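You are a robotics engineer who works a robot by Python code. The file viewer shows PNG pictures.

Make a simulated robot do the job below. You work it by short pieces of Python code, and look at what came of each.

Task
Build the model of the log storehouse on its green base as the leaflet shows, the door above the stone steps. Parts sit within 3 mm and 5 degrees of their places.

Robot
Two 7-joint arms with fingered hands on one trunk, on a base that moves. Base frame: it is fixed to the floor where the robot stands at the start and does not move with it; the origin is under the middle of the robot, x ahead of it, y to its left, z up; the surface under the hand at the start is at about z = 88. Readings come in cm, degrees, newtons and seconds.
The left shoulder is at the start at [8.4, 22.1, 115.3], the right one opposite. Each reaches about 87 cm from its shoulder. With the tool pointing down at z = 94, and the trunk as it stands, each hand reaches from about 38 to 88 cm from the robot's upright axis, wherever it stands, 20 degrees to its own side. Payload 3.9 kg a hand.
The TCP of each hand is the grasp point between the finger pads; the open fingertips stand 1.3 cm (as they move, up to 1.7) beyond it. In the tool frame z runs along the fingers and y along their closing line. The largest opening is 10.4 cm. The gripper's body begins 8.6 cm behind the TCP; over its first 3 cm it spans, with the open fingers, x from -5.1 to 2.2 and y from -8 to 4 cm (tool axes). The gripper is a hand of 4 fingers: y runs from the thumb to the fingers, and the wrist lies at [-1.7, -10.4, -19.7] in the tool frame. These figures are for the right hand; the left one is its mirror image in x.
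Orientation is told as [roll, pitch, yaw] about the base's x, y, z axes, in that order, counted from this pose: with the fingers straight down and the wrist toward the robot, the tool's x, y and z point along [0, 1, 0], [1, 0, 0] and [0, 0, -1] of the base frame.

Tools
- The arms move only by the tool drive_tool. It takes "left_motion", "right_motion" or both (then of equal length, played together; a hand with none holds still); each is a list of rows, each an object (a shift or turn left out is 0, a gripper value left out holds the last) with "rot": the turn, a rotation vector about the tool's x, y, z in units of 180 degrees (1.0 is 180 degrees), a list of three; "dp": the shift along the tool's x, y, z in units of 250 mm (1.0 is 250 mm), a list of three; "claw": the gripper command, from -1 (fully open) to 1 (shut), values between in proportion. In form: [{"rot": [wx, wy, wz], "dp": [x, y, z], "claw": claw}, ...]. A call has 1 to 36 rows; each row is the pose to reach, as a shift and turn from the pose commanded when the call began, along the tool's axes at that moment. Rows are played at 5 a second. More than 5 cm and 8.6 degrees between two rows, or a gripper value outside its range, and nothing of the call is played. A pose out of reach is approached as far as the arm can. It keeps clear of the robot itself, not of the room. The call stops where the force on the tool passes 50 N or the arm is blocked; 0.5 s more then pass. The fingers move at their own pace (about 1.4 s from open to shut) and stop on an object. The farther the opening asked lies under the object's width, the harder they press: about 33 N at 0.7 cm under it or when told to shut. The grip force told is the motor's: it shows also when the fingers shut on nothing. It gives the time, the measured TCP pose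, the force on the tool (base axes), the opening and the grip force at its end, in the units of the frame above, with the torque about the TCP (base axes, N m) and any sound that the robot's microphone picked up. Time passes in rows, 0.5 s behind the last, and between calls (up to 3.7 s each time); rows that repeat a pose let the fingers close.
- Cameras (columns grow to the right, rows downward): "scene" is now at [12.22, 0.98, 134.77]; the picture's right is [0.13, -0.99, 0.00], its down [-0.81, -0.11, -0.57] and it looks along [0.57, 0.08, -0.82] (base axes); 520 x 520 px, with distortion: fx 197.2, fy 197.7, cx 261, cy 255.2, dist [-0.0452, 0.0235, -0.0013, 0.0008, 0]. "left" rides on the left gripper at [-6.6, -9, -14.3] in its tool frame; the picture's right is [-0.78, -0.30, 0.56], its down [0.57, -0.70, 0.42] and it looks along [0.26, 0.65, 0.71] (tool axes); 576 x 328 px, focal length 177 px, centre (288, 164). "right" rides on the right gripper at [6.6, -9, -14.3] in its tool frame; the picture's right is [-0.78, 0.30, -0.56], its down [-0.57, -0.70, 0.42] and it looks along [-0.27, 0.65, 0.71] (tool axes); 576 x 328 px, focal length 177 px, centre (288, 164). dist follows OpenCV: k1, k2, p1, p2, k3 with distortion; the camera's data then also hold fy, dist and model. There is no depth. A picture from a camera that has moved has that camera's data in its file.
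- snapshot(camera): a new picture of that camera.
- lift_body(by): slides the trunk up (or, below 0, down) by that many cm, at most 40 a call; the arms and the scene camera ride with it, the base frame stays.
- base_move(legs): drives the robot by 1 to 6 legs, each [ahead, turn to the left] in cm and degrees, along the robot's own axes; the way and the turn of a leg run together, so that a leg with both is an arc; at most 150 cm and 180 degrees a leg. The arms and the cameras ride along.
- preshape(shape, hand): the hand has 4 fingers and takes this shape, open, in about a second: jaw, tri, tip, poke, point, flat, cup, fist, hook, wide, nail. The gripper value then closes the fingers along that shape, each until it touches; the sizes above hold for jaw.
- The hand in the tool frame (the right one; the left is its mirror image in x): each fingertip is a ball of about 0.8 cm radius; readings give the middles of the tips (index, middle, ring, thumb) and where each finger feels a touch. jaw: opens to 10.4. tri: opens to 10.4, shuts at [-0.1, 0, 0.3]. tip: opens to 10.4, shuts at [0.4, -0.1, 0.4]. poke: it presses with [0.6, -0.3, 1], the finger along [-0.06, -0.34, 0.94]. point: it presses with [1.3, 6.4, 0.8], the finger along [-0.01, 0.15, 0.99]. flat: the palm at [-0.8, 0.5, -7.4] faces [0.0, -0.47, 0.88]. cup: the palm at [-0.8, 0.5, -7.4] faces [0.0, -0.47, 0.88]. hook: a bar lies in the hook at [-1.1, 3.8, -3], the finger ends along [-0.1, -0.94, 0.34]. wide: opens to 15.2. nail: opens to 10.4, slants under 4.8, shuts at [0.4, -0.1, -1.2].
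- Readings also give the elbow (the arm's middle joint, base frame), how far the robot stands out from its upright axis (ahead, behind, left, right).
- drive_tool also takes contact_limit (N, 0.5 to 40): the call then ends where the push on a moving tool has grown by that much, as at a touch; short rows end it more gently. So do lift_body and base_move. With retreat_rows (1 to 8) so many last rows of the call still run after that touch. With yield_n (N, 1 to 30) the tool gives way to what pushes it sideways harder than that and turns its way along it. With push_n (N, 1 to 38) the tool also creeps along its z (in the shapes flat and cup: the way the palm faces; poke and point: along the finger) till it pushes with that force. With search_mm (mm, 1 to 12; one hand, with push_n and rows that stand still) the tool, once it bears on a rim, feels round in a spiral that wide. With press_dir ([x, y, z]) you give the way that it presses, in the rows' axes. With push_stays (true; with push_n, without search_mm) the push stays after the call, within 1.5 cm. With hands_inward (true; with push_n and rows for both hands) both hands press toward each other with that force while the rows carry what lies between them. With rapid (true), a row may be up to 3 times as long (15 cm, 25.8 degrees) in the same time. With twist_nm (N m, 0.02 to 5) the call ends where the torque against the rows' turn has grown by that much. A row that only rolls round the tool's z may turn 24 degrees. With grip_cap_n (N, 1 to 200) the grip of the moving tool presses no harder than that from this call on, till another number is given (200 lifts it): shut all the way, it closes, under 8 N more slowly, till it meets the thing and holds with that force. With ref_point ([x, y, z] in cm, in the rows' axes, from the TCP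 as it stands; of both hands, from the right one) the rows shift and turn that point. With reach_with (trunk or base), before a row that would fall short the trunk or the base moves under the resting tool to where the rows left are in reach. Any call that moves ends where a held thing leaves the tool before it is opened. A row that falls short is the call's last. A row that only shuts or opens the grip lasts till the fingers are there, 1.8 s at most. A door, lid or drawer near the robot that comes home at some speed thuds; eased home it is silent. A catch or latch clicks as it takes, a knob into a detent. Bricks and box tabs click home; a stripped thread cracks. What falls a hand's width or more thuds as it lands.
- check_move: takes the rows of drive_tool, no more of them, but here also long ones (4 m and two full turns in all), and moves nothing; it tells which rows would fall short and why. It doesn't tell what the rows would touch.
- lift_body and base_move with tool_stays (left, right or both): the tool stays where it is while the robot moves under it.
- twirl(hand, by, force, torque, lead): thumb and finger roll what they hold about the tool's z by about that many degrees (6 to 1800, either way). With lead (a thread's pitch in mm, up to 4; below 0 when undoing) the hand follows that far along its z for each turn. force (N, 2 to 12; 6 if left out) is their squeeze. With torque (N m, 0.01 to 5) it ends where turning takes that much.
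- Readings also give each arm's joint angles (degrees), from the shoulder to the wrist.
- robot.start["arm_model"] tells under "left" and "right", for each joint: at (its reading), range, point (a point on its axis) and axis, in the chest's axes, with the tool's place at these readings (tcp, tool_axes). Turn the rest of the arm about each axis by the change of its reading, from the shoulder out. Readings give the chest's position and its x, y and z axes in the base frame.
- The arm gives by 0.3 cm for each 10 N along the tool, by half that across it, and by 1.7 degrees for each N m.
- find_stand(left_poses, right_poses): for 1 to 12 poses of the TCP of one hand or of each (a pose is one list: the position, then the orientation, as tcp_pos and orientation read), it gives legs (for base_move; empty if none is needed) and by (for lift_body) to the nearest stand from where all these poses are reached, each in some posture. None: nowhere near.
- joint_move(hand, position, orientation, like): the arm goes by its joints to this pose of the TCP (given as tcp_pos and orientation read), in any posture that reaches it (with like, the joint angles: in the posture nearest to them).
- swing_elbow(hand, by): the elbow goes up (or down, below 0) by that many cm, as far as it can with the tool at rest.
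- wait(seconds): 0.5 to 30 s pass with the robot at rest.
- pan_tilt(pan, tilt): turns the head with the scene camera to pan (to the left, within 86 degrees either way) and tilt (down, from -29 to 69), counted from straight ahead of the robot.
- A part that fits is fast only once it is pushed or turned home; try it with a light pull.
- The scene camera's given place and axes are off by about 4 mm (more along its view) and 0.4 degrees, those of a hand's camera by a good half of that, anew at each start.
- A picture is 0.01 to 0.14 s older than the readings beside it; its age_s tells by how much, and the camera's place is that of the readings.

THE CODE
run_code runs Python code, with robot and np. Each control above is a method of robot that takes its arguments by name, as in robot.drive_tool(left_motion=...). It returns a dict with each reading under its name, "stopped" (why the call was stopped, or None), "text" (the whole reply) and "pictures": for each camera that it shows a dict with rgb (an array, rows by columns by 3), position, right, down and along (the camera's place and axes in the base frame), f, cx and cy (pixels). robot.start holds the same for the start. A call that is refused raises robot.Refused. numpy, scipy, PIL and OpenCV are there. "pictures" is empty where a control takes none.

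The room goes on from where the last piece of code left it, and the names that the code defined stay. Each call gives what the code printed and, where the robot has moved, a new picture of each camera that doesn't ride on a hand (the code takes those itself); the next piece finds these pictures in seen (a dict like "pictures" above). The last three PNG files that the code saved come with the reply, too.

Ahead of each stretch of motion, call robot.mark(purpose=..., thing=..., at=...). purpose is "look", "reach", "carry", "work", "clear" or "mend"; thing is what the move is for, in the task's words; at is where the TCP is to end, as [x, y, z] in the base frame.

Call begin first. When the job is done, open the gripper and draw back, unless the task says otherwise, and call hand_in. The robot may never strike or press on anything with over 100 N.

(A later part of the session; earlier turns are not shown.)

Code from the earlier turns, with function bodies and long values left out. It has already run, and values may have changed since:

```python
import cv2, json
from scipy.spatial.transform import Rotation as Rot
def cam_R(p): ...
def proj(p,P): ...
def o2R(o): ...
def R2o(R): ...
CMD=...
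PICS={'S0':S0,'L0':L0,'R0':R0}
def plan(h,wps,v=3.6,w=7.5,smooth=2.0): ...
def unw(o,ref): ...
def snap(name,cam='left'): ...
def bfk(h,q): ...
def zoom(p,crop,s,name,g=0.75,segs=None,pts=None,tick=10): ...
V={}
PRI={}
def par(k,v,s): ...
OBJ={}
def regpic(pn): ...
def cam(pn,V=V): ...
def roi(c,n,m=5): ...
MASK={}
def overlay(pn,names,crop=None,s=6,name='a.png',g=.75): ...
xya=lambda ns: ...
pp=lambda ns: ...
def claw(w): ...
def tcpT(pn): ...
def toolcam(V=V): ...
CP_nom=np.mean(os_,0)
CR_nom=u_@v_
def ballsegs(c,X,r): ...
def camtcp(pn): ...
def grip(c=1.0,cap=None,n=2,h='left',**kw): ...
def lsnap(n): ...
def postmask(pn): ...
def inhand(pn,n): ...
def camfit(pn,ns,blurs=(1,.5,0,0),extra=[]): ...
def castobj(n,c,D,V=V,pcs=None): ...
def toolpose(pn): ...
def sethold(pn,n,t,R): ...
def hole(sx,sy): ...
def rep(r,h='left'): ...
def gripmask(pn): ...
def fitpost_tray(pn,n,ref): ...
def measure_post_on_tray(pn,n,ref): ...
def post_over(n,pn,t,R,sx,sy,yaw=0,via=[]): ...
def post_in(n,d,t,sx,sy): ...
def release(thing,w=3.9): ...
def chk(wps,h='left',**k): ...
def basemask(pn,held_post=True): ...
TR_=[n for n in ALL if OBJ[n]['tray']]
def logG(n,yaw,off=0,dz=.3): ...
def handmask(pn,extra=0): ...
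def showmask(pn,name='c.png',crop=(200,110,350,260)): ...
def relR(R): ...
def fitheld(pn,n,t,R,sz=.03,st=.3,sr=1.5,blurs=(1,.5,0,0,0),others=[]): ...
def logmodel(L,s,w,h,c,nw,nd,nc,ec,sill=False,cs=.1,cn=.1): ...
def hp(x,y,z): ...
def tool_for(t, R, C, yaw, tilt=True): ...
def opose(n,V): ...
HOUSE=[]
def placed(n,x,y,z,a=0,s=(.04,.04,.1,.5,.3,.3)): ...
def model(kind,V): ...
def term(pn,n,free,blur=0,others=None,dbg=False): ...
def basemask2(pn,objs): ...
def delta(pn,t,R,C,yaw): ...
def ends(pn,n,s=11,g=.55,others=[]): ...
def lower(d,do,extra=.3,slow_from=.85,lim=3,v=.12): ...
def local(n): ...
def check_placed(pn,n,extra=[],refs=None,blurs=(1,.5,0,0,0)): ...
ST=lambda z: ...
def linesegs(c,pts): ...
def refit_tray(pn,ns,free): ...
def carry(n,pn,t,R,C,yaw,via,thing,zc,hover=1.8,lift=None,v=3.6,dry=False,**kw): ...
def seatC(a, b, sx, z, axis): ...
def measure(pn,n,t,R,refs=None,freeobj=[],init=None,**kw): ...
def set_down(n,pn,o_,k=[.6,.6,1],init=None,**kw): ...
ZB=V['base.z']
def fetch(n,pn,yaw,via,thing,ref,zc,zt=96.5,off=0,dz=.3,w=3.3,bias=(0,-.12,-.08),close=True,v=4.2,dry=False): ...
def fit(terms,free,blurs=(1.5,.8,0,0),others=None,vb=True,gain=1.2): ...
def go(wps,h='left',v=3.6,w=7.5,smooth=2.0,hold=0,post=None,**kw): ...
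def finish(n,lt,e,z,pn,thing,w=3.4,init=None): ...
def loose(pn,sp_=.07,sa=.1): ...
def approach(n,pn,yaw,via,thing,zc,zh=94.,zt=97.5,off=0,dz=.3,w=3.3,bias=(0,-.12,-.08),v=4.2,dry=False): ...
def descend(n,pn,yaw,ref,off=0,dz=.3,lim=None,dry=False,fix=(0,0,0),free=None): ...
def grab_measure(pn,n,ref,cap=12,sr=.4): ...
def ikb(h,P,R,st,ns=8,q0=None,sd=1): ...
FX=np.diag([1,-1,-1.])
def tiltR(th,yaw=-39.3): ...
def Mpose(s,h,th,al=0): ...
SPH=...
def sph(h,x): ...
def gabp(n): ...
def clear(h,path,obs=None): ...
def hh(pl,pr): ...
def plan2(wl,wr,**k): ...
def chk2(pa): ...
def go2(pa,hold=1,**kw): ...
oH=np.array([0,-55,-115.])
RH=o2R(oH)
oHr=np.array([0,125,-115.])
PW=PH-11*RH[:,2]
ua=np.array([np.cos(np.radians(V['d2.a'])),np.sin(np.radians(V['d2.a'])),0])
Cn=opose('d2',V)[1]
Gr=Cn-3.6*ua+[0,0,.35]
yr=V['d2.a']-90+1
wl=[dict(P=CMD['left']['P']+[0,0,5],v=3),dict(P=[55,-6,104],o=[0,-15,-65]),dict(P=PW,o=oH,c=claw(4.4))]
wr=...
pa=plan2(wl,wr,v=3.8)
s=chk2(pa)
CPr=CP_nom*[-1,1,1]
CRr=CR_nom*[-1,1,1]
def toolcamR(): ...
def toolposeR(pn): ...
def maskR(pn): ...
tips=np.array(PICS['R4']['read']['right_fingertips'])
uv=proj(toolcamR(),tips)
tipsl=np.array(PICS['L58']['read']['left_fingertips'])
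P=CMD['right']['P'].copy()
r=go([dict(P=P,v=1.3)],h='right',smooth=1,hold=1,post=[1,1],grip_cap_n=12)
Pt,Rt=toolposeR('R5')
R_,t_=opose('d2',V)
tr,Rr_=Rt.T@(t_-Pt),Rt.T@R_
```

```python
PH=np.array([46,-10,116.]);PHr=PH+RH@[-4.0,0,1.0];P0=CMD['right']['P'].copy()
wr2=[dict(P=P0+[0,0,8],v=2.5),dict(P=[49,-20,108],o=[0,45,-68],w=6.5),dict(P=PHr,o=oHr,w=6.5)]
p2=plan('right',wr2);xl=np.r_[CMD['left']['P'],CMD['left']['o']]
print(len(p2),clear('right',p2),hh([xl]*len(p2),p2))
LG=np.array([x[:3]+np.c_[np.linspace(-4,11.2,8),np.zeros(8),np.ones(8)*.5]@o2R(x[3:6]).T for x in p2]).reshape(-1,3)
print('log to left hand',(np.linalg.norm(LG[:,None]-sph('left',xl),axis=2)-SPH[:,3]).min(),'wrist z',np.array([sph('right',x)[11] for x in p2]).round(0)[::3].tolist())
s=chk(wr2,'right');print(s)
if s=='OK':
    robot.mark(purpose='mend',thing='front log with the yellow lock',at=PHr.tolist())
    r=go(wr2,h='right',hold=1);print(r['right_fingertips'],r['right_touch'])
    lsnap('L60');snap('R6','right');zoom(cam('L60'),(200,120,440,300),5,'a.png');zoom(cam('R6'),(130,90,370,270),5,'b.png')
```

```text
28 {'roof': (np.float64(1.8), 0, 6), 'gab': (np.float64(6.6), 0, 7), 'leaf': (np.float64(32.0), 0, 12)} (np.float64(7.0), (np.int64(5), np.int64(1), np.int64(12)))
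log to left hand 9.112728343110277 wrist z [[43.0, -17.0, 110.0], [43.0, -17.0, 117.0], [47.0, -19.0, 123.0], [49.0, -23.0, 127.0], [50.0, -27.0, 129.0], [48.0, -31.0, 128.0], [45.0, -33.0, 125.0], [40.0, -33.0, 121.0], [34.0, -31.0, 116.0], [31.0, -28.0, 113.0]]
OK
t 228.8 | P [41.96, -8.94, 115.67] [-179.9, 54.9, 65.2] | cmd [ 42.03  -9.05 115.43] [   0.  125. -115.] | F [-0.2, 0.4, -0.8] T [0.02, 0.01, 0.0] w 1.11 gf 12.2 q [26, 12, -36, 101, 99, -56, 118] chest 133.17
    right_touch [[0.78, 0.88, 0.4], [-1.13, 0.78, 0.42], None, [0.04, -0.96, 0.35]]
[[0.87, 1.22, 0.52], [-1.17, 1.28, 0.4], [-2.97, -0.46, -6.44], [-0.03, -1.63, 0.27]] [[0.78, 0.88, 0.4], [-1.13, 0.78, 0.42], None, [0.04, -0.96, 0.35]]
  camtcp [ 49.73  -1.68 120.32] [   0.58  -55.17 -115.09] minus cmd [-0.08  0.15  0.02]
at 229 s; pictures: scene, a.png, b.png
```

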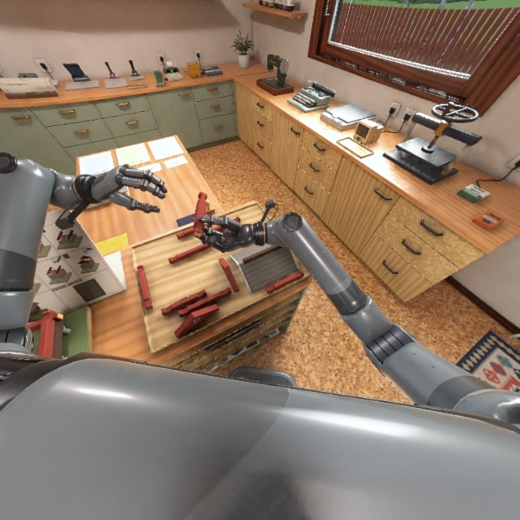

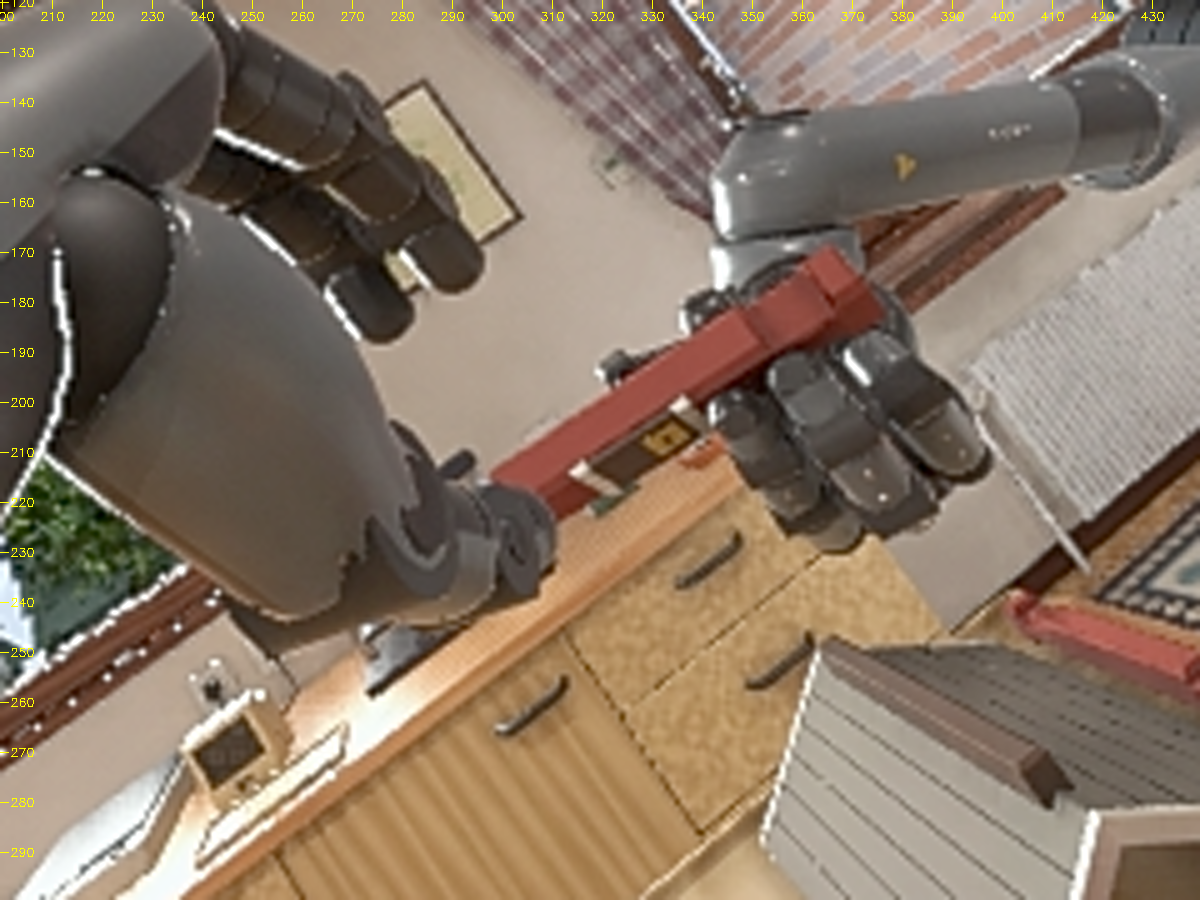

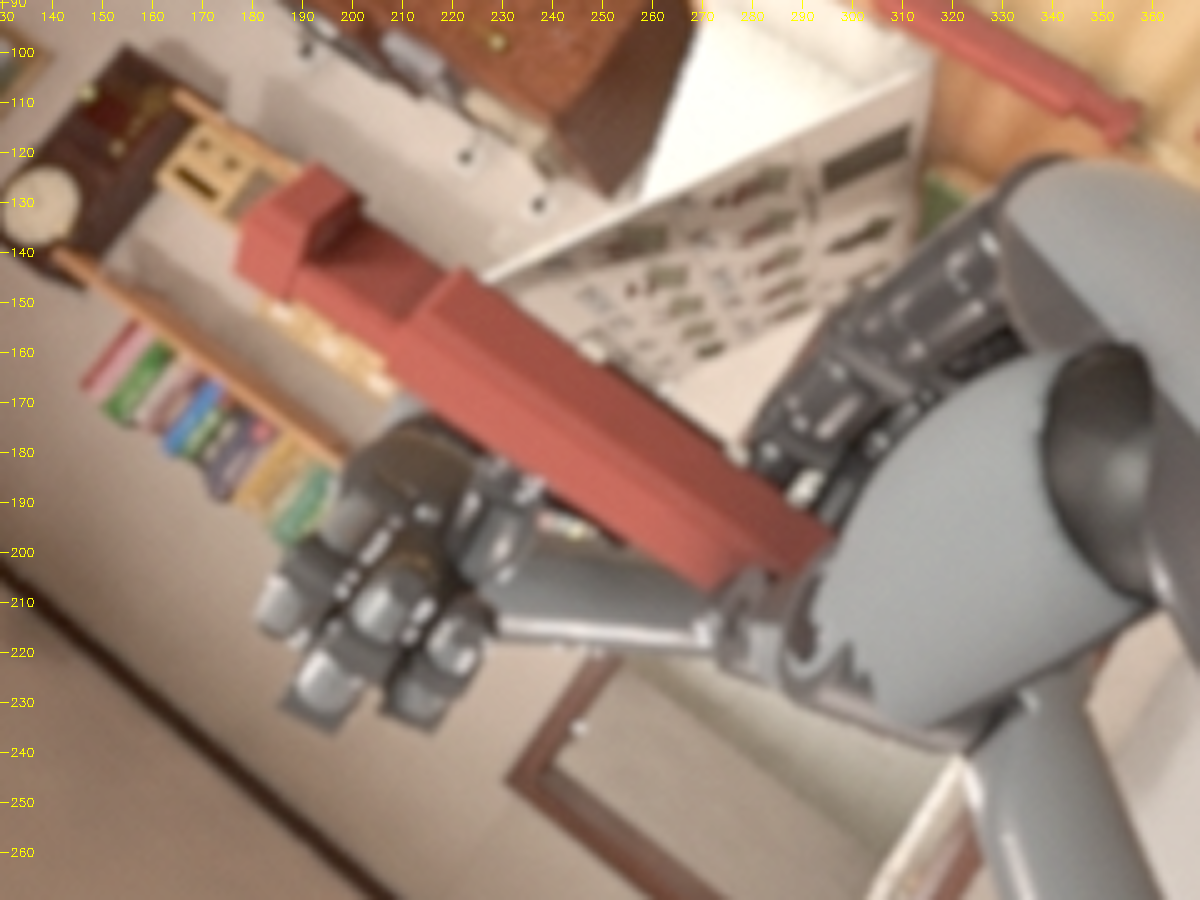

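```python
regpic('R6');maskR('R6');regpic('L60');loose('L60',.07,.1)
for i in range(6):PRI['R6.%d'%i]=(0,.15 if i<3 else .2)
Pt,Rt=toolposeR('R6');Rw=Rt@Rr_;tw=Pt+Rt@np.array([3.6,-.1,.4]);OBJ['d2']['tray']=False
Rw=Rw@FX;e=Rot.from_matrix(Rw).as_euler('xyz',degrees=True);print(tw,e)
for k,v,s in zip('xyzrpa',np.r_[tw,e],(.3,.3,.3,3,3,3)):par('d2.'+k,v,s)
m=MASK['L60'];cv2.fillPoly(m,[np.array([(341,200),(352,193),(368,186),(380,184),(400,212),(370,232),(348,222)],np.int32)],1)
fit([('L60','d2'),('R6','d2')],pp(['R6'])+['d2.'+k for k in 'xyzrpa'],blurs=(2,1.5,1,.5,0,0),vb=False,gain=1.4,others=['d2'])
t,R,Ptl,Rtl=inhand('L60','d2');print('in left',t,relR(R),Ptl-CMD['left']['P']);Pt,Rt=toolposeR('R6');R_,t_=opose('d2',V);print('in right',Rt.T@(t_-Pt),[round(V[k],2) for k in pp(['R6'])])
overlay('L60',['d2'],(270,150,410,250),9,'a.png'); overlay('R6',['d2'],(160,110,330,230),7,'b.png')
```

```text
[ 45.29 -10.2  116.  ] [-54.82  -2.17 -26.48]
in left [-0.55  1.83 10.09] [-1.65  0.54  3.  ] [-0.08  0.15  0.02]
in right [ 3.7  -0.07  0.74] [np.float64(0.16), np.float64(-0.01), np.float64(0.01), np.float64(-0.03), np.float64(0.07), np.float64(0.05)]
at 229 s; pictures: a.png, b.png
```

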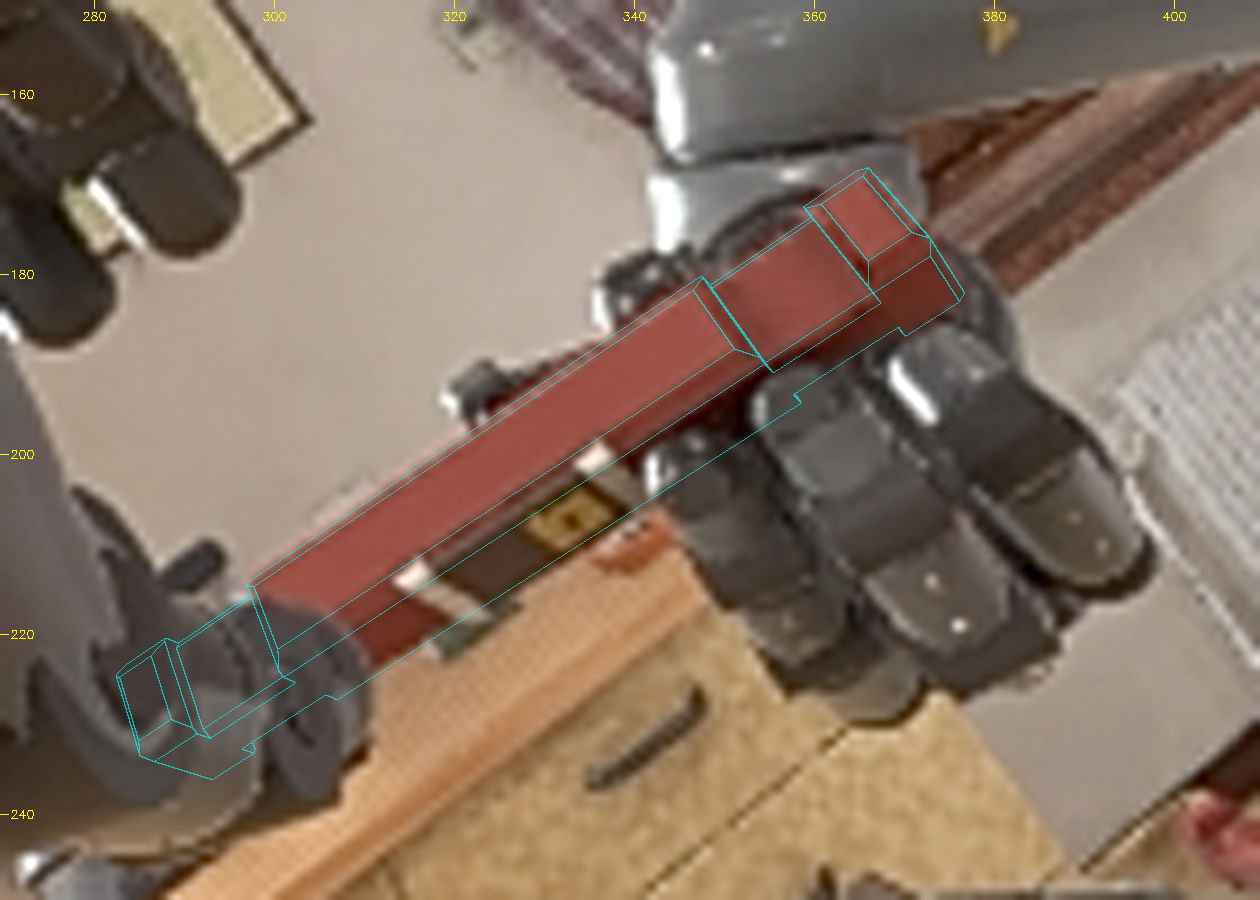

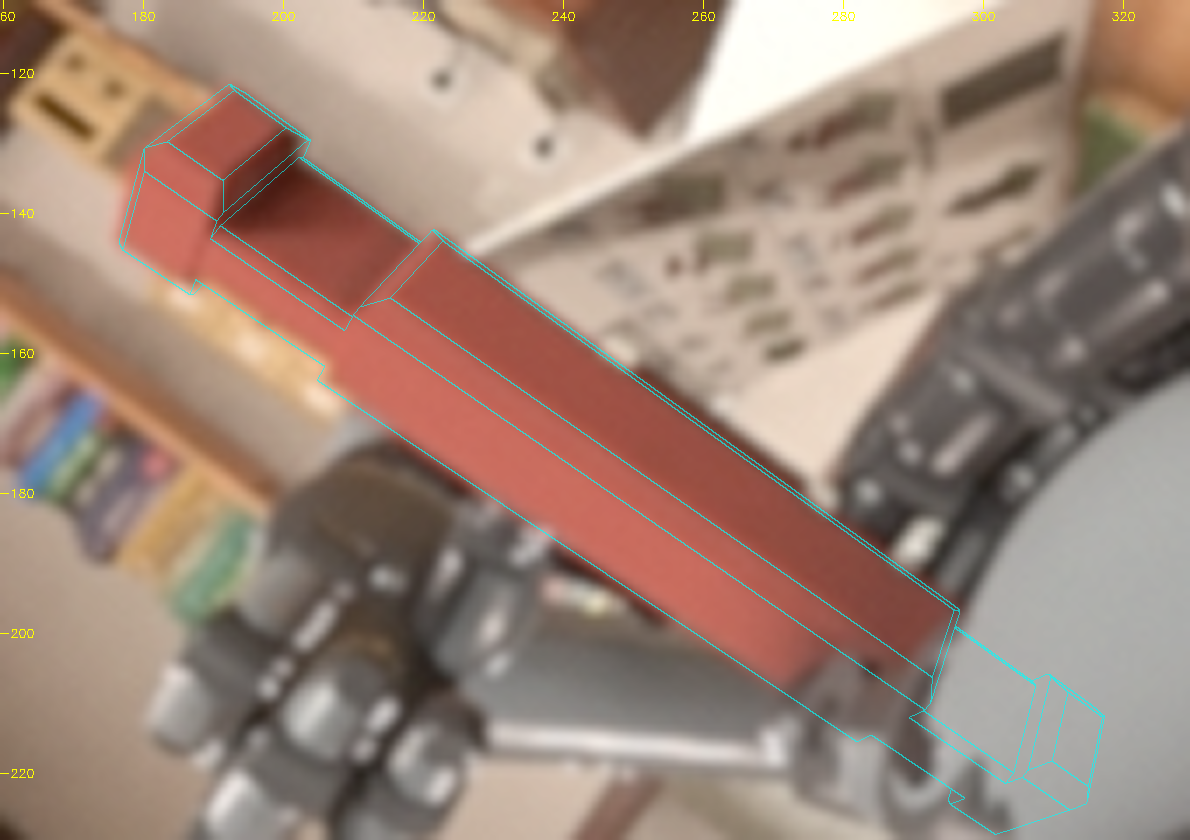

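```python
Rc=o2R(CMD['left']['o']);Rn=Rc@Rot.from_euler('x',2,degrees=True).as_matrix();print(relR(Rn.T@Rc@R))
if abs(relR(Rn.T@Rc@R)[2])>3:Rn=Rc@Rot.from_euler('x',-2,degrees=True).as_matrix()
Pn=CMD['left']['P']+Rc@t-Rn@[-.35,-.12,.45];on=unw(R2o(Rn),CMD['left']['o'])
wps=[dict(P=Pn-4*Rn[:,2],o=on,c=claw(3.6),v=2.5),dict(P=Pn,v=1.5)];s=chk(wps);print(s,Pn,on)
robot.mark(purpose='mend',thing='front log with the yellow lock',at=Pn.tolist())
r=go(wps,hold=1,smooth=1.5);print(r['right_wrist_force'],r['right_touch'])
lsnap('L61');snap('R7','right');regpic('R7');maskR('R7');loose('L61',.1,.1)
for i in range(6):PRI['R7.%d'%i]=(V['R6.%d'%i],.03);V['R7.%d'%i]=V['R6.%d'%i]
overlay('L61',['d2'],(220,130,400,270),7,'a.png');overlay('R7',['d2'],(160,110,330,230),7,'b.png');print(inhand('L61','d2')[0])
```

```text
[-1.63  0.6   1.  ]
OK [ 45.81  -9.93 116.39] [   0.  -53. -115.]
t 230.9 | P [45.72, -9.71, 116.26] [0.0, -53.3, -114.7] | cmd [ 45.81  -9.93 116.39] [   0.  -53. -115.] | F [-0.2, -0.4, 0.2] T [-0.04, 0.0, 0.0] w 3.5 gf 0.2 q [3, 48, 12, 106, 134, -75, -67] chest 133.2
    right_touch [[0.81, 0.82, 0.37], [-1.08, 0.79, 0.26], None, [-0.02, -0.96, 0.34]]
[0.6, 0.5, -0.8] [[0.81, 0.82, 0.37], [-1.08, 0.79, 0.26], None, [-0.02, -0.96, 0.34]]
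  camtcp [ 45.64  -9.82 116.25] [  -0.15  -53.31 -114.59] minus cmd [-0.17  0.11 -0.14]
[-0.19 -0.01  0.29]
at 231 s; pictures: scene, a.png, b.png
```

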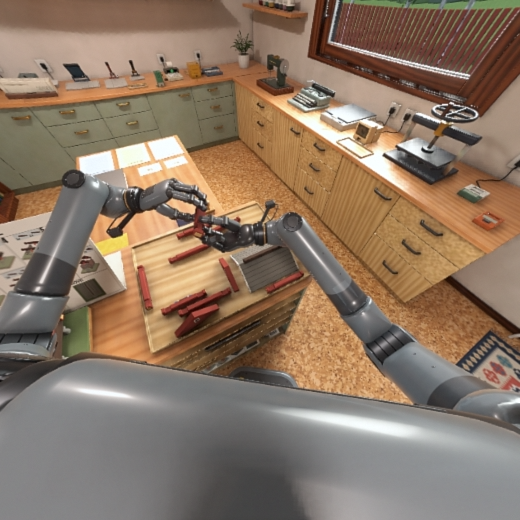

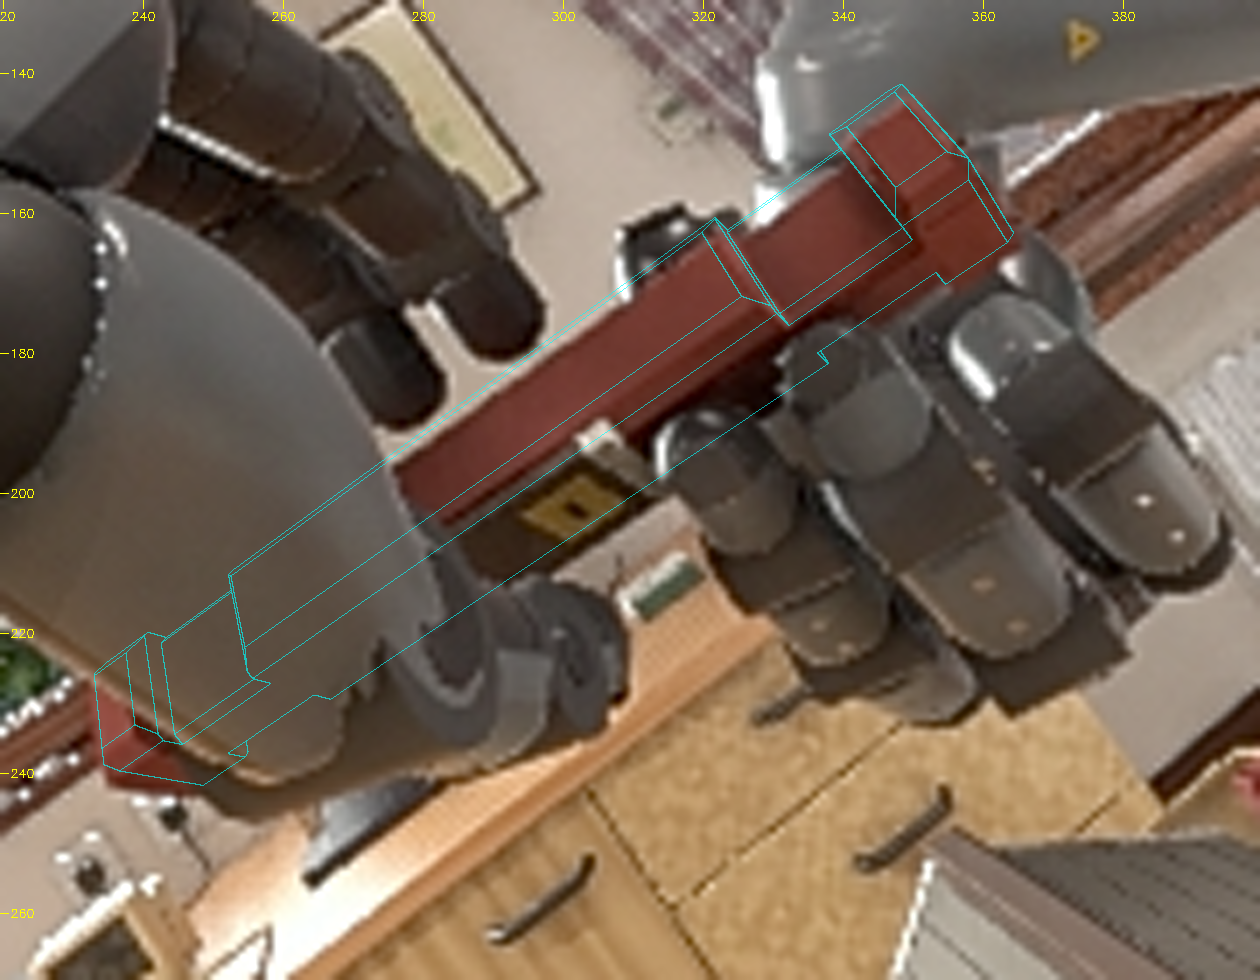

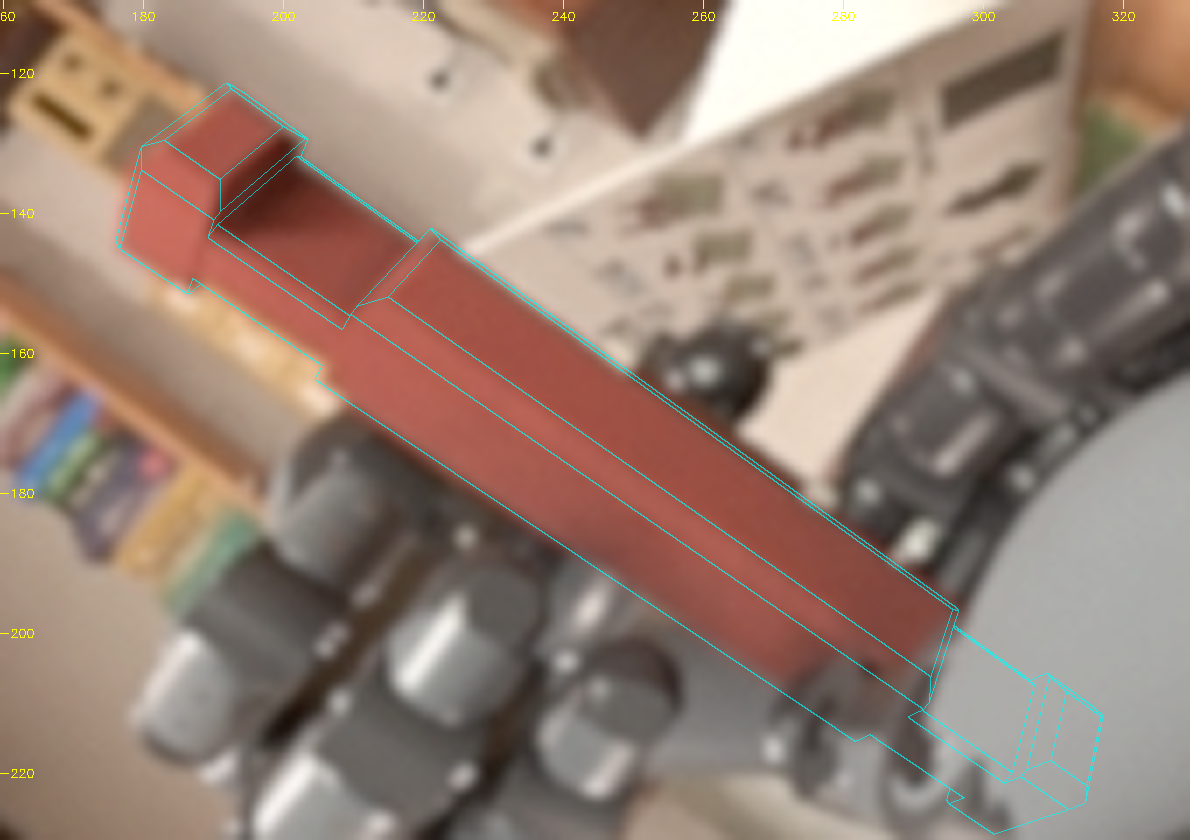

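```python
r=go([dict(c=1,n=2)],smooth=0,grip_cap_n=12);print(r['left_fingertips'],r['right_touch'],r['right_wrist_force'])
lsnap('L62');snap('R8','right');regpic('R8');maskR('R8');loose('L62',.1,.1)
for i in range(6):PRI['R8.%d'%i]=(V['R6.%d'%i],.1);V['R8.%d'%i]=V['R6.%d'%i]
cv2.fillPoly(MASK['L62'],[np.array([(312,192),(320,186),(330,186),(335,174),(348,174),(358,170),(400,212),(370,232),(330,226)],np.int32)],1)
fit([('L62','d2'),('R8','d2')],pp(['R8','L62'])+['d2.'+k for k in 'xyzrpa'],blurs=(1.5,1,.5,0,0),vb=False,gain=1.4,others=['d2'])
t,R,Ptl,Rtl=inhand('L62','d2');print('in left',t,relR(R))
overlay('L62',['d2'],(220,130,400,270),7,'a.png');overlay('R8',['d2'],(160,110,330,230),7,'b.png')
```

```text
t 232.4 | P [45.76, -9.72, 116.25] [-0.1, -53.3, -114.7] | cmd [ 45.81  -9.93 116.39] [   0.  -53. -115.] | F [0.03, 0.19, 0.12] T [0.01, 0.0, 0.02] w 1.63 gf 11.8 q [3, 48, 12, 105, 134, -75, -67] chest 133.2
    left_touch [[-0.74, 0.84, 0.46], [1.16, 0.86, 0.27], None, [0.07, -0.84, 0.25]]
    right_touch [[0.78, 0.8, 0.36], [-1.06, 0.83, 0.26], None, [-0.01, -1.03, 0.22]]
[[-0.77, 1.48, 0.4], [1.11, 1.39, 0.25], [3.01, -0.64, -5.88], [0.01, -1.45, 0.26]] [[0.78, 0.8, 0.36], [-1.06, 0.83, 0.26], None, [-0.01, -1.03, 0.22]] [0.3, -0.3, -0.7]
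  camtcp [ 45.68  -9.83 116.23] [  -0.23  -53.32 -114.54] minus cmd [-0.13  0.1  -0.16]
in left [-0.25 -0.23  0.03] [-0.56 -0.51  0.67]
at 232 s; pictures: scene, a.png, b.png
```

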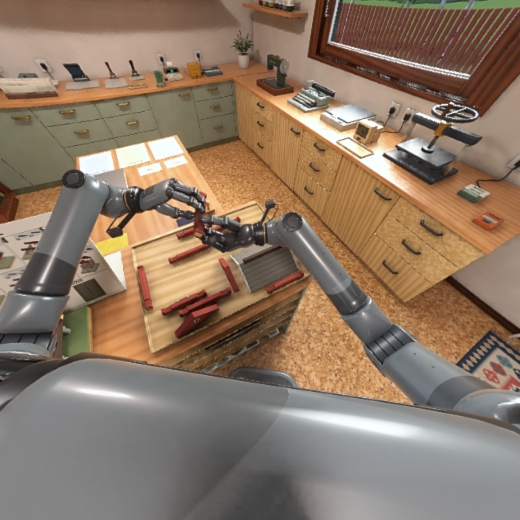

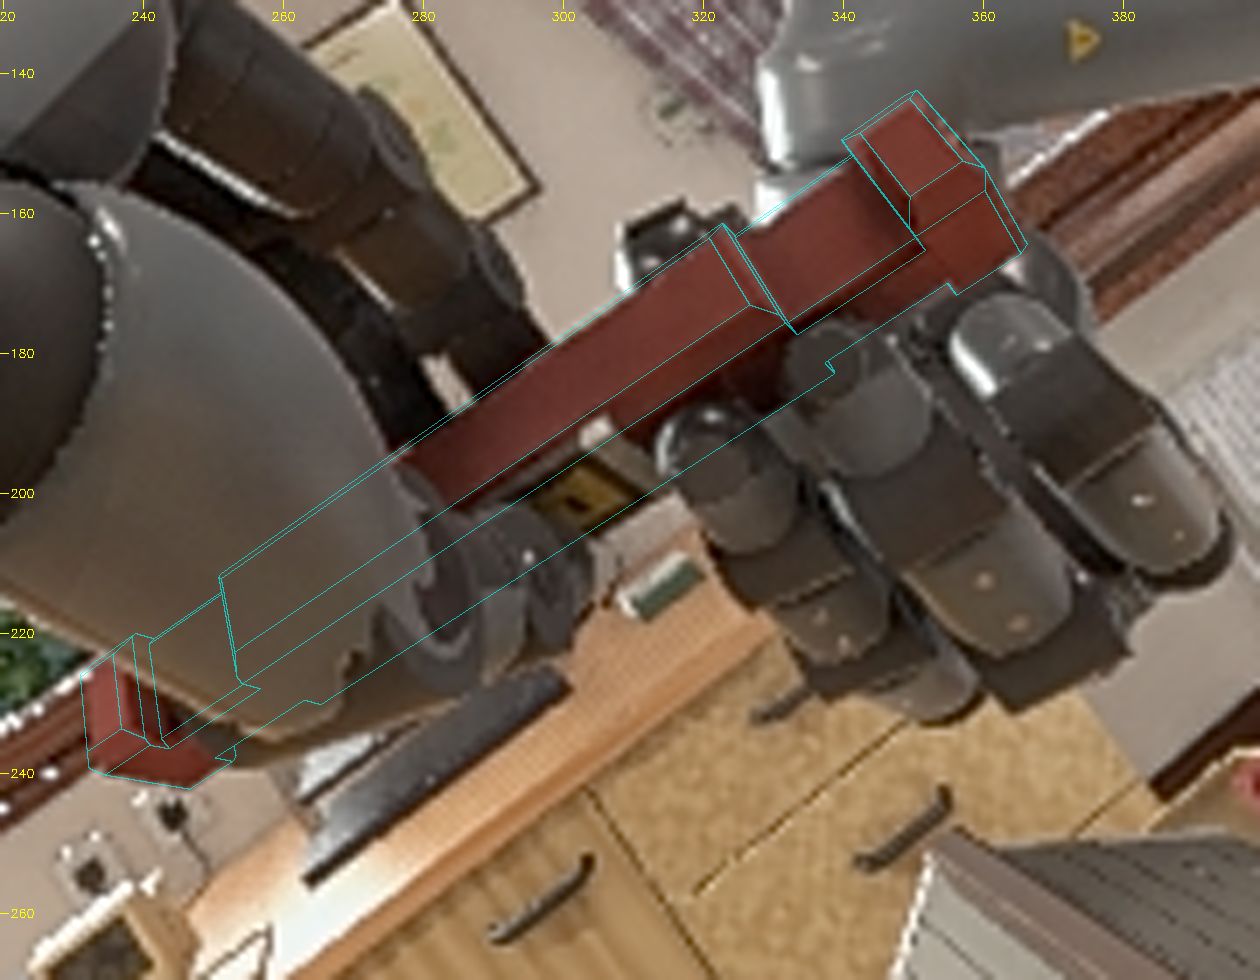

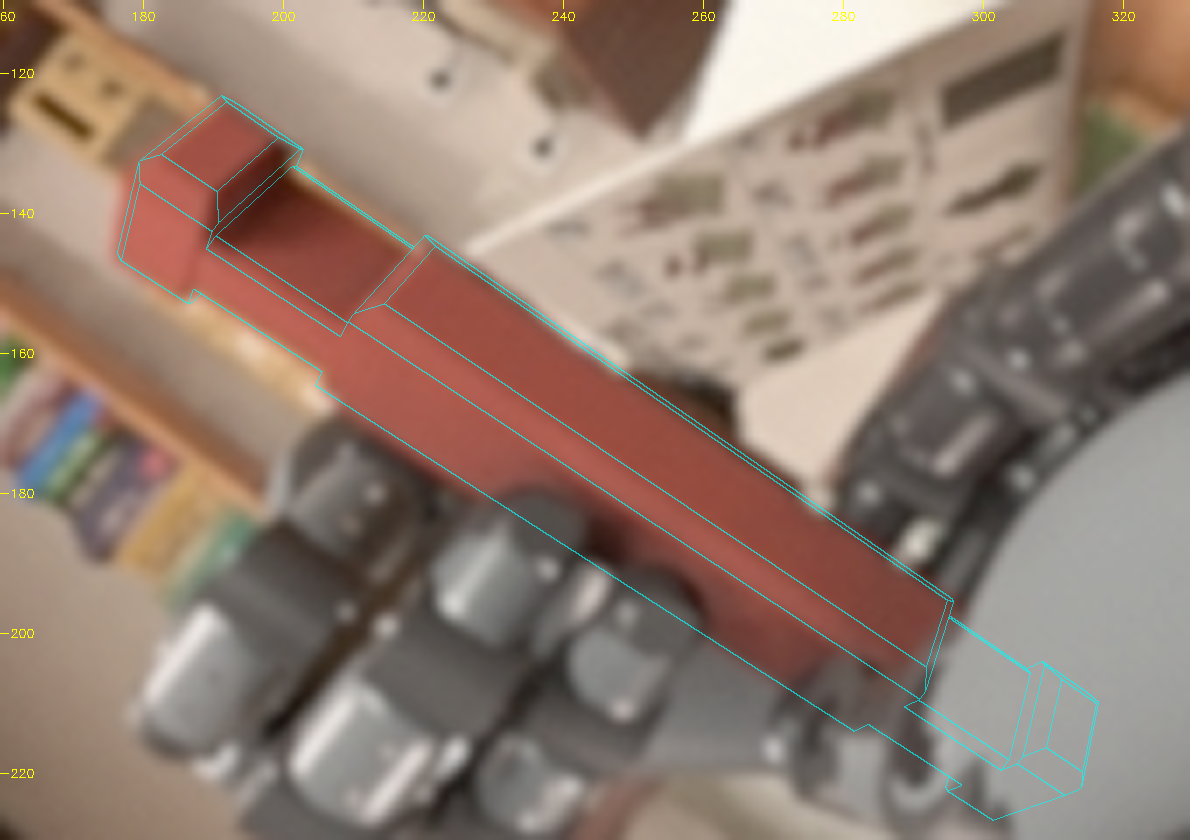

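```python
t=t+[.08,.18,.2];print(t);TR_.remove('d2');OBJ['d2']['off']=True
C=seatC('lE','lB',-1,ZB+7.43,0);P,o=tool_for(t,R,C,0)
Rl_=o2R(CMD['left']['o']);Rr0=o2R(CMD['right']['o'])
wl=[dict(P=CMD['left']['P']-3*Rl_[:,2],v=1.5),dict(P=[50,8,111],o=[0,-20,-50]),dict(P=[49,20,106],o=[0,-3,-12]),dict(P=[43,39,103],o=[0,0,0]),dict(P=[P[0],P[1],102],o=o),dict(P=P+[0,0,1.3],v=2)]
wr=[dict(P=CMD['right']['P']-3*Rr0[:,2]+[0,0,1],v=1.5),dict(P=[33,-30,120],o=[0,70,-80],c=claw(7)),dict(P=[10,-52,133],o=[0,0,-36],c=-1)]
pa=plan2(wl,wr,v=4.2);s=chk2(pa);print(len(pa['left']),s,hh(pa['left'],pa['right']),clear('left',pa['left']),clear('right',pa['right']));print(np.array([sph('right',x)[11] for x in pa['right']]).round(0)[::3].tolist())
```

```text
[-0.17 -0.05  0.23]
notches [33.21 50.3 ] [33.16 39.29] span 11.01 z 96.78
29 every row is in reach
left fingertips at the last pose, as now bent (base frame): [[34.4, 44.3, 98.9], [34.3, 46.2, 99.0], [32.3, 48.2, 105.1], [31.4, 45.1, 99.1]]
right fingertips at the last pose, as now bent (base frame): [[11.5, -52.0, 132.7], [10.4, -53.6, 132.8], [7.9, -54.1, 139.5], [8.7, -51.0, 132.8]] (np.float64(1.4), (np.int64(0), np.int64(0), np.int64(2))) {'roof': (np.float64(18.8), 0, 2), 'gab': (np.float64(20.4), 0, 2), 'leaf': (np.float64(7.3), 18, 3)} {'roof': (np.float64(6.9), 1, 8), 'gab': (np.float64(10.8), 1, 4), 'leaf': (np.float64(34.7), 0, 3)}
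[[31.0, -29.0, 113.0], [30.0, -32.0, 114.0], [32.0, -39.0, 121.0], [33.0, -43.0, 128.0], [34.0, -45.0, 134.0], [32.0, -45.0, 141.0], [26.0, -45.0, 146.0], [19.0, -44.0, 150.0], [10.0, -45.0, 152.0], [1.0, -47.0, 153.0]]
at 232 s; pictures: scene
```

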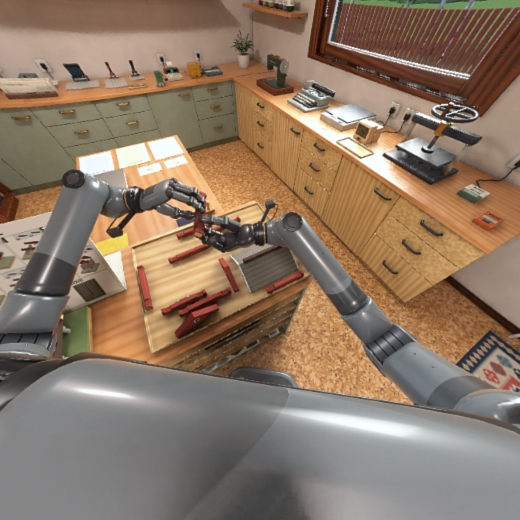

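```python
robot.mark(purpose='clear',thing='front log with the yellow lock',at=[10,-52,133])
r=go([dict(c=claw(4.2),n=1)],h='right',smooth=0);print(r['left_grip_width'],r['left_fingertips'],r['left_touch'])
lsnap('L63');MASK['L63']|=MASK['L62'];t,R=fitheld('L63','d2',t,R,sz=.1,st=.5,sr=1,blurs=(1,.5,0,0));overlay('L63',['d2'],(220,130,400,270),7,'b.png')
ok=r['left_touch'][0] and r['left_touch'][1] and r['left_touch'][3] and -.1<t[2]<.7
if ok:
    P,o=tool_for(t,R,C,0);wl[-2:]=[dict(P=[P[0],P[1],102],o=o),dict(P=P+[0,0,1.3],v=2)]
    pa=plan2(wl,wr,v=4.2);s=chk2(pa);print(s.split('\n')[0])
    if 'every row' in s:
        robot.mark(purpose='carry',thing='front log with the yellow lock',at=P.tolist())
        r=go2(pa);print(r['left_elbow'],r['left_fingertips'])
        lsnap('L64');t1,R1=measure('L64','d2',t,R,sz=.1,st=.5,sr=.7);d,do=delta('L64',t1,R1,C,0);o_=(t1,R1,d,do)
        overlay('L64',['base']+HOUSE+['d2'],(190,100,450,300),5,'a.png')
```

```text
t 234.1 | P [41.95, -8.93, 115.67] [-179.9, 54.9, 65.2] | cmd [ 42.03  -9.05 115.43] [   0.  125. -115.] | F [-0.04, -0.03, -0.18] T [-0.01, 0.02, 0.02] w 4.22 gf 0.1 q [26, 12, -36, 101, 99, -56, 118] chest 133.2
    left_touch [[-0.77, 0.87, 0.44], [1.16, 0.79, 0.24], None, [-0.02, -0.98, 0.12]]
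1.6 [[-0.75, 1.45, 0.47], [1.11, 1.39, 0.25], [2.98, -0.53, -6.41], [0.01, -1.45, 0.26]] [[-0.77, 0.87, 0.44], [1.16, 0.79, 0.24], None, [-0.02, -0.98, 0.12]]
  camtcp [ 45.68  -9.83 116.23] [  -0.18  -53.3  -114.58] minus cmd [-0.13  0.1  -0.16]
L63 in hand [-0.21 -0.22  0.14] yaw/tilt/roll [-0.39 -0.86  1.16] tool [ 45.68  -9.83 116.23] [  -0.18  -53.3  -114.58]
every row is in reach
t 240.3 | P [33.14, 45.26, 99.14] [-1.1, -0.1, -0.1] | cmd [33.41 45.   99.41] [-0.9  0.  -0.5] | F [-0.3, -0.2, -0.7] T [0.03, 0.01, 0.03] w 1.6 gf 12.0 q [-56, 3, 59, 130, 63, -65, -18] chest 133.14
    left_touch [[-0.82, 0.93, 0.42], [1.03, 0.88, 0.29], None, [-0.06, -0.95, 0.24]]
t 240.3 | P [9.93, -51.86, 132.96] [0.0, 0.1, -36.0] | cmd [ 10. -52. 133.] [  0.   0. -36.] | F [-0.8, -0.1, 0.2] T [-0.02, 0.01, -0.01] w 9.76 gf 0.1 q [67, 129, -42, 138, 108, -61, 39] chest 133.14
    left_touch [[-0.82, 0.93, 0.42], [1.03, 0.88, 0.29], None, [-0.06, -0.95, 0.24]]
[-7.87, 29.95, 116.04] [[-0.75, 1.45, 0.47], [1.11, 1.39, 0.25], [2.98, -0.53, -6.41], [0.01, -1.45, 0.26]]
  camtcp [33.22 45.26 99.07] [-1.19  0.   -0.24] minus cmd [-0.19  0.25 -0.34]
camcorr [-0.05 -0.06 -0.11  0.02 -0.06 -0.1 ]
L64 in hand [-0.21 -0.18  0.19] yaw/tilt/roll [-0.17 -0.9   1.35] tool [33.21 45.24 99.21] [-1.21 -0.07 -0.15]
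delta [ 0.16 -0.23 -1.05] dori [ 0.31  0.07 -0.12]
at 241 s; pictures: scene, b.png, a.png
```

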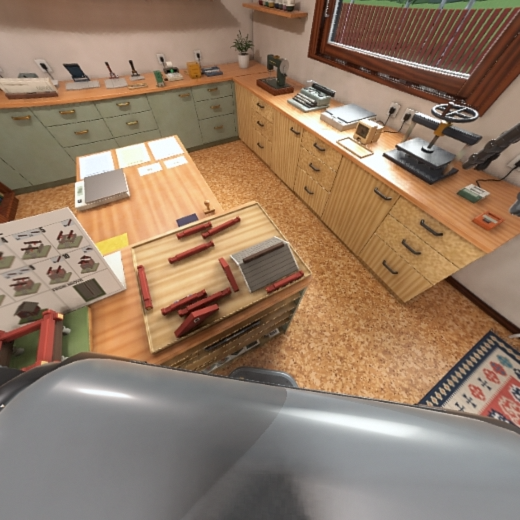

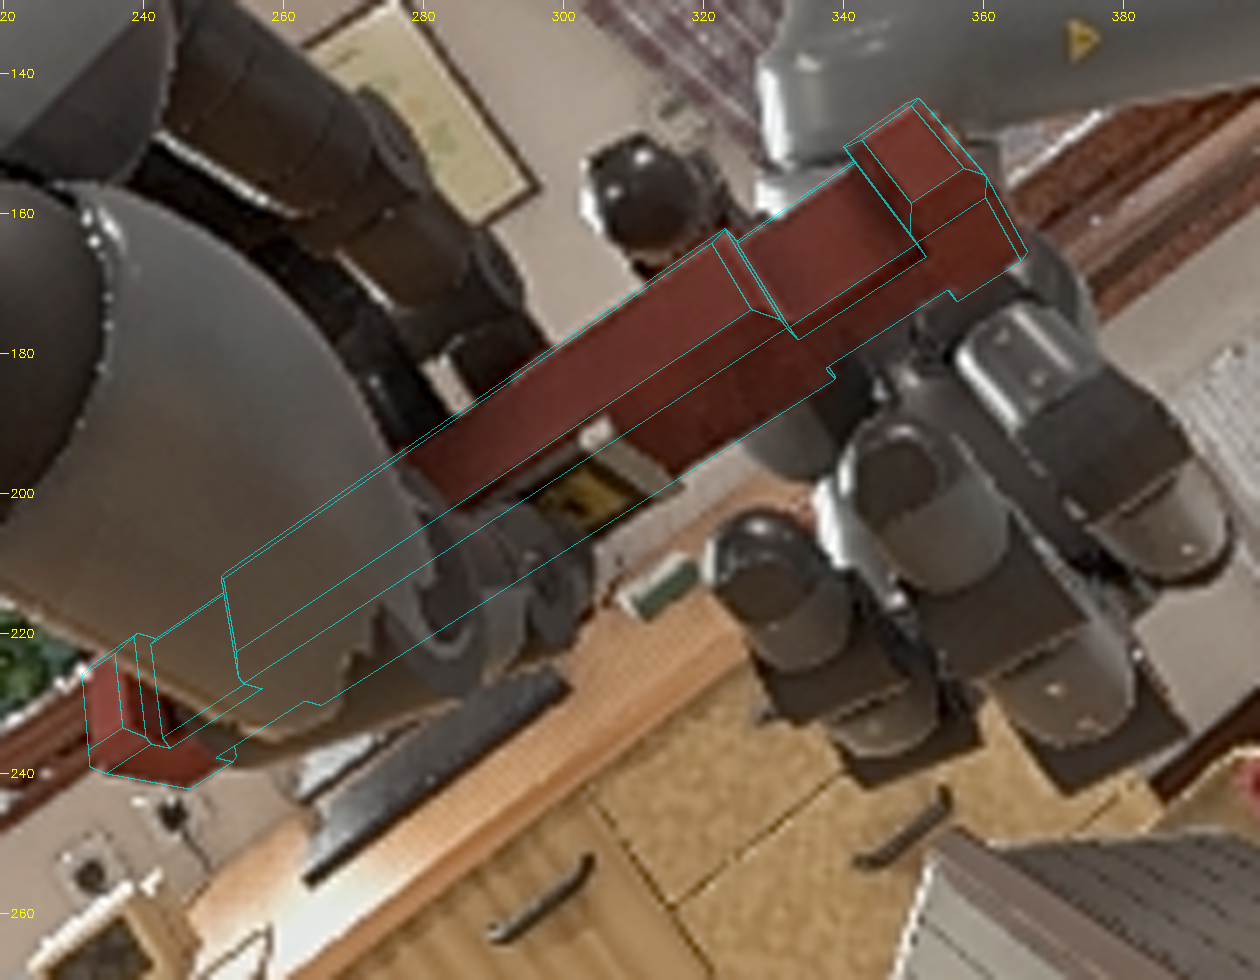

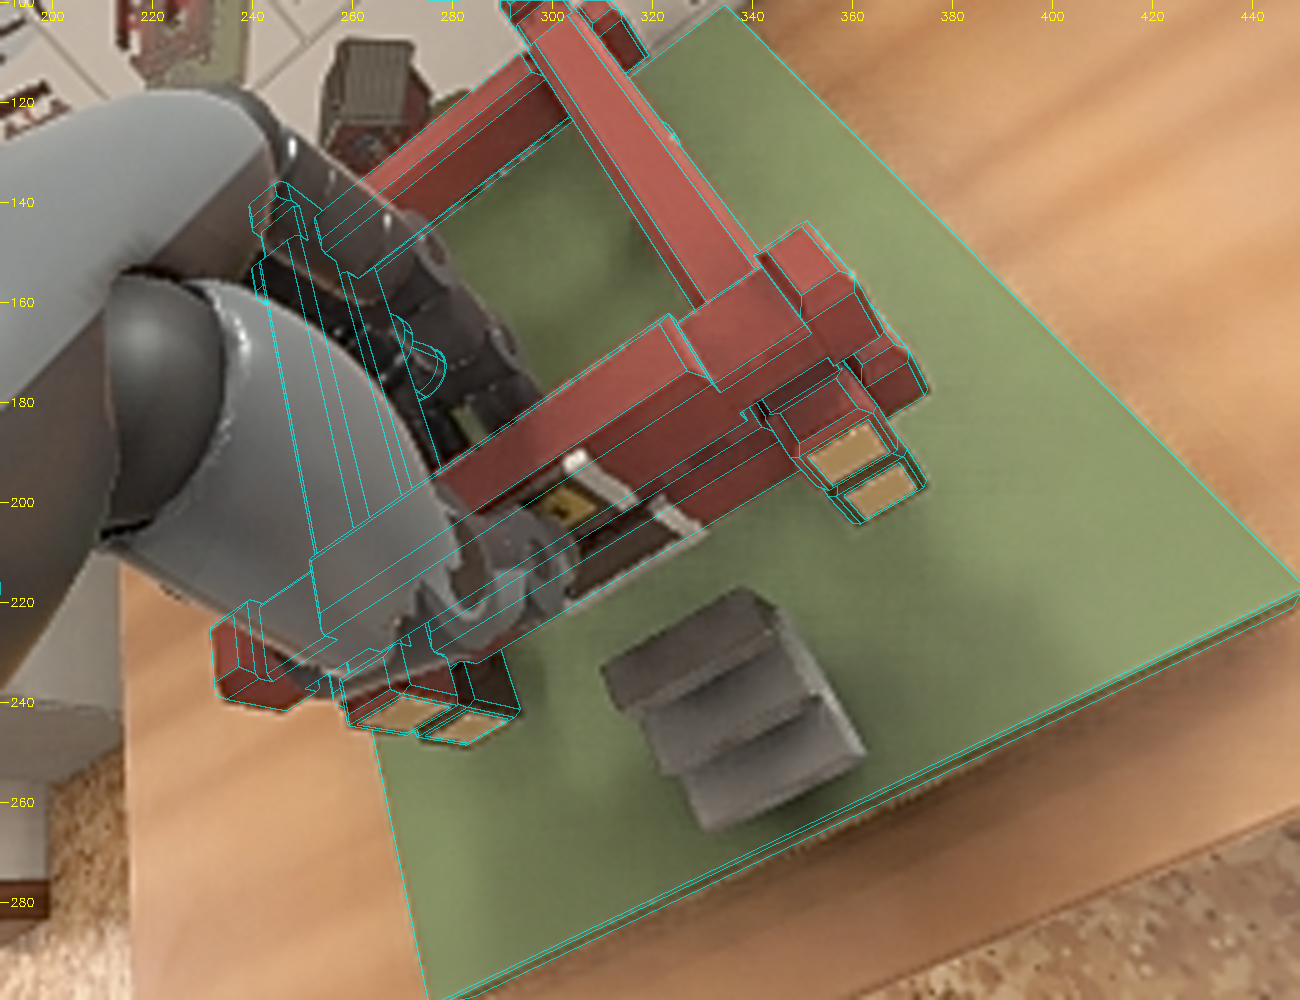

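```python
t2,R2,lt,e=set_down('d2','L65',o_,init='L64',slow_from=.6,v=.15,lim=3)
```

```text
t 245.0 | P [33.3, 44.87, 98.25] [-1.1, -0.1, -0.1] | cmd [33.57 44.77 98.25] [-0.7  0.  -0.6] | F [-0.2, 0.3, -0.4] T [-0.02, -0.02, 0.01] w 1.63 gf 12.4 q [-56, 3, 58, 130, 61, -64, -18] chest 133.14
   STOP: stopped in row 8 (left hand): the force on the tool changed by as much as was asked; the commanded pose now lies on the row's line, as far along as the tool got
    left_touch [[-0.82, 0.99, 0.34], [1.13, 0.81, 0.12], None, [0.15, -0.93, 0.26]]
height above seat -0.12
tips [[-0.75, 1.45, 0.47], [1.14, 1.44, 0.22], [2.99, -0.36, -6.46], [0.12, -1.49, 0.18]]
  camtcp [33.4  44.89 98.26] [-1.23 -0.09 -0.17] minus cmd [-0.17  0.12  0.01]
camcorr [-0.02  0.05  0.01  0.1   0.11 -0.04]
L65 in hand [-0.19 -0.18  0.19] yaw/tilt/roll [ 0.23 -0.73  1.41] tool [33.39 44.89 98.24] [-1.36 -0.12 -0.24]
d2 on base [-6.94 -0.12  7.5 ] rpy [ 1.29  0.63 89.63]
at 245 s; pictures: scene, a.png, b.png
```

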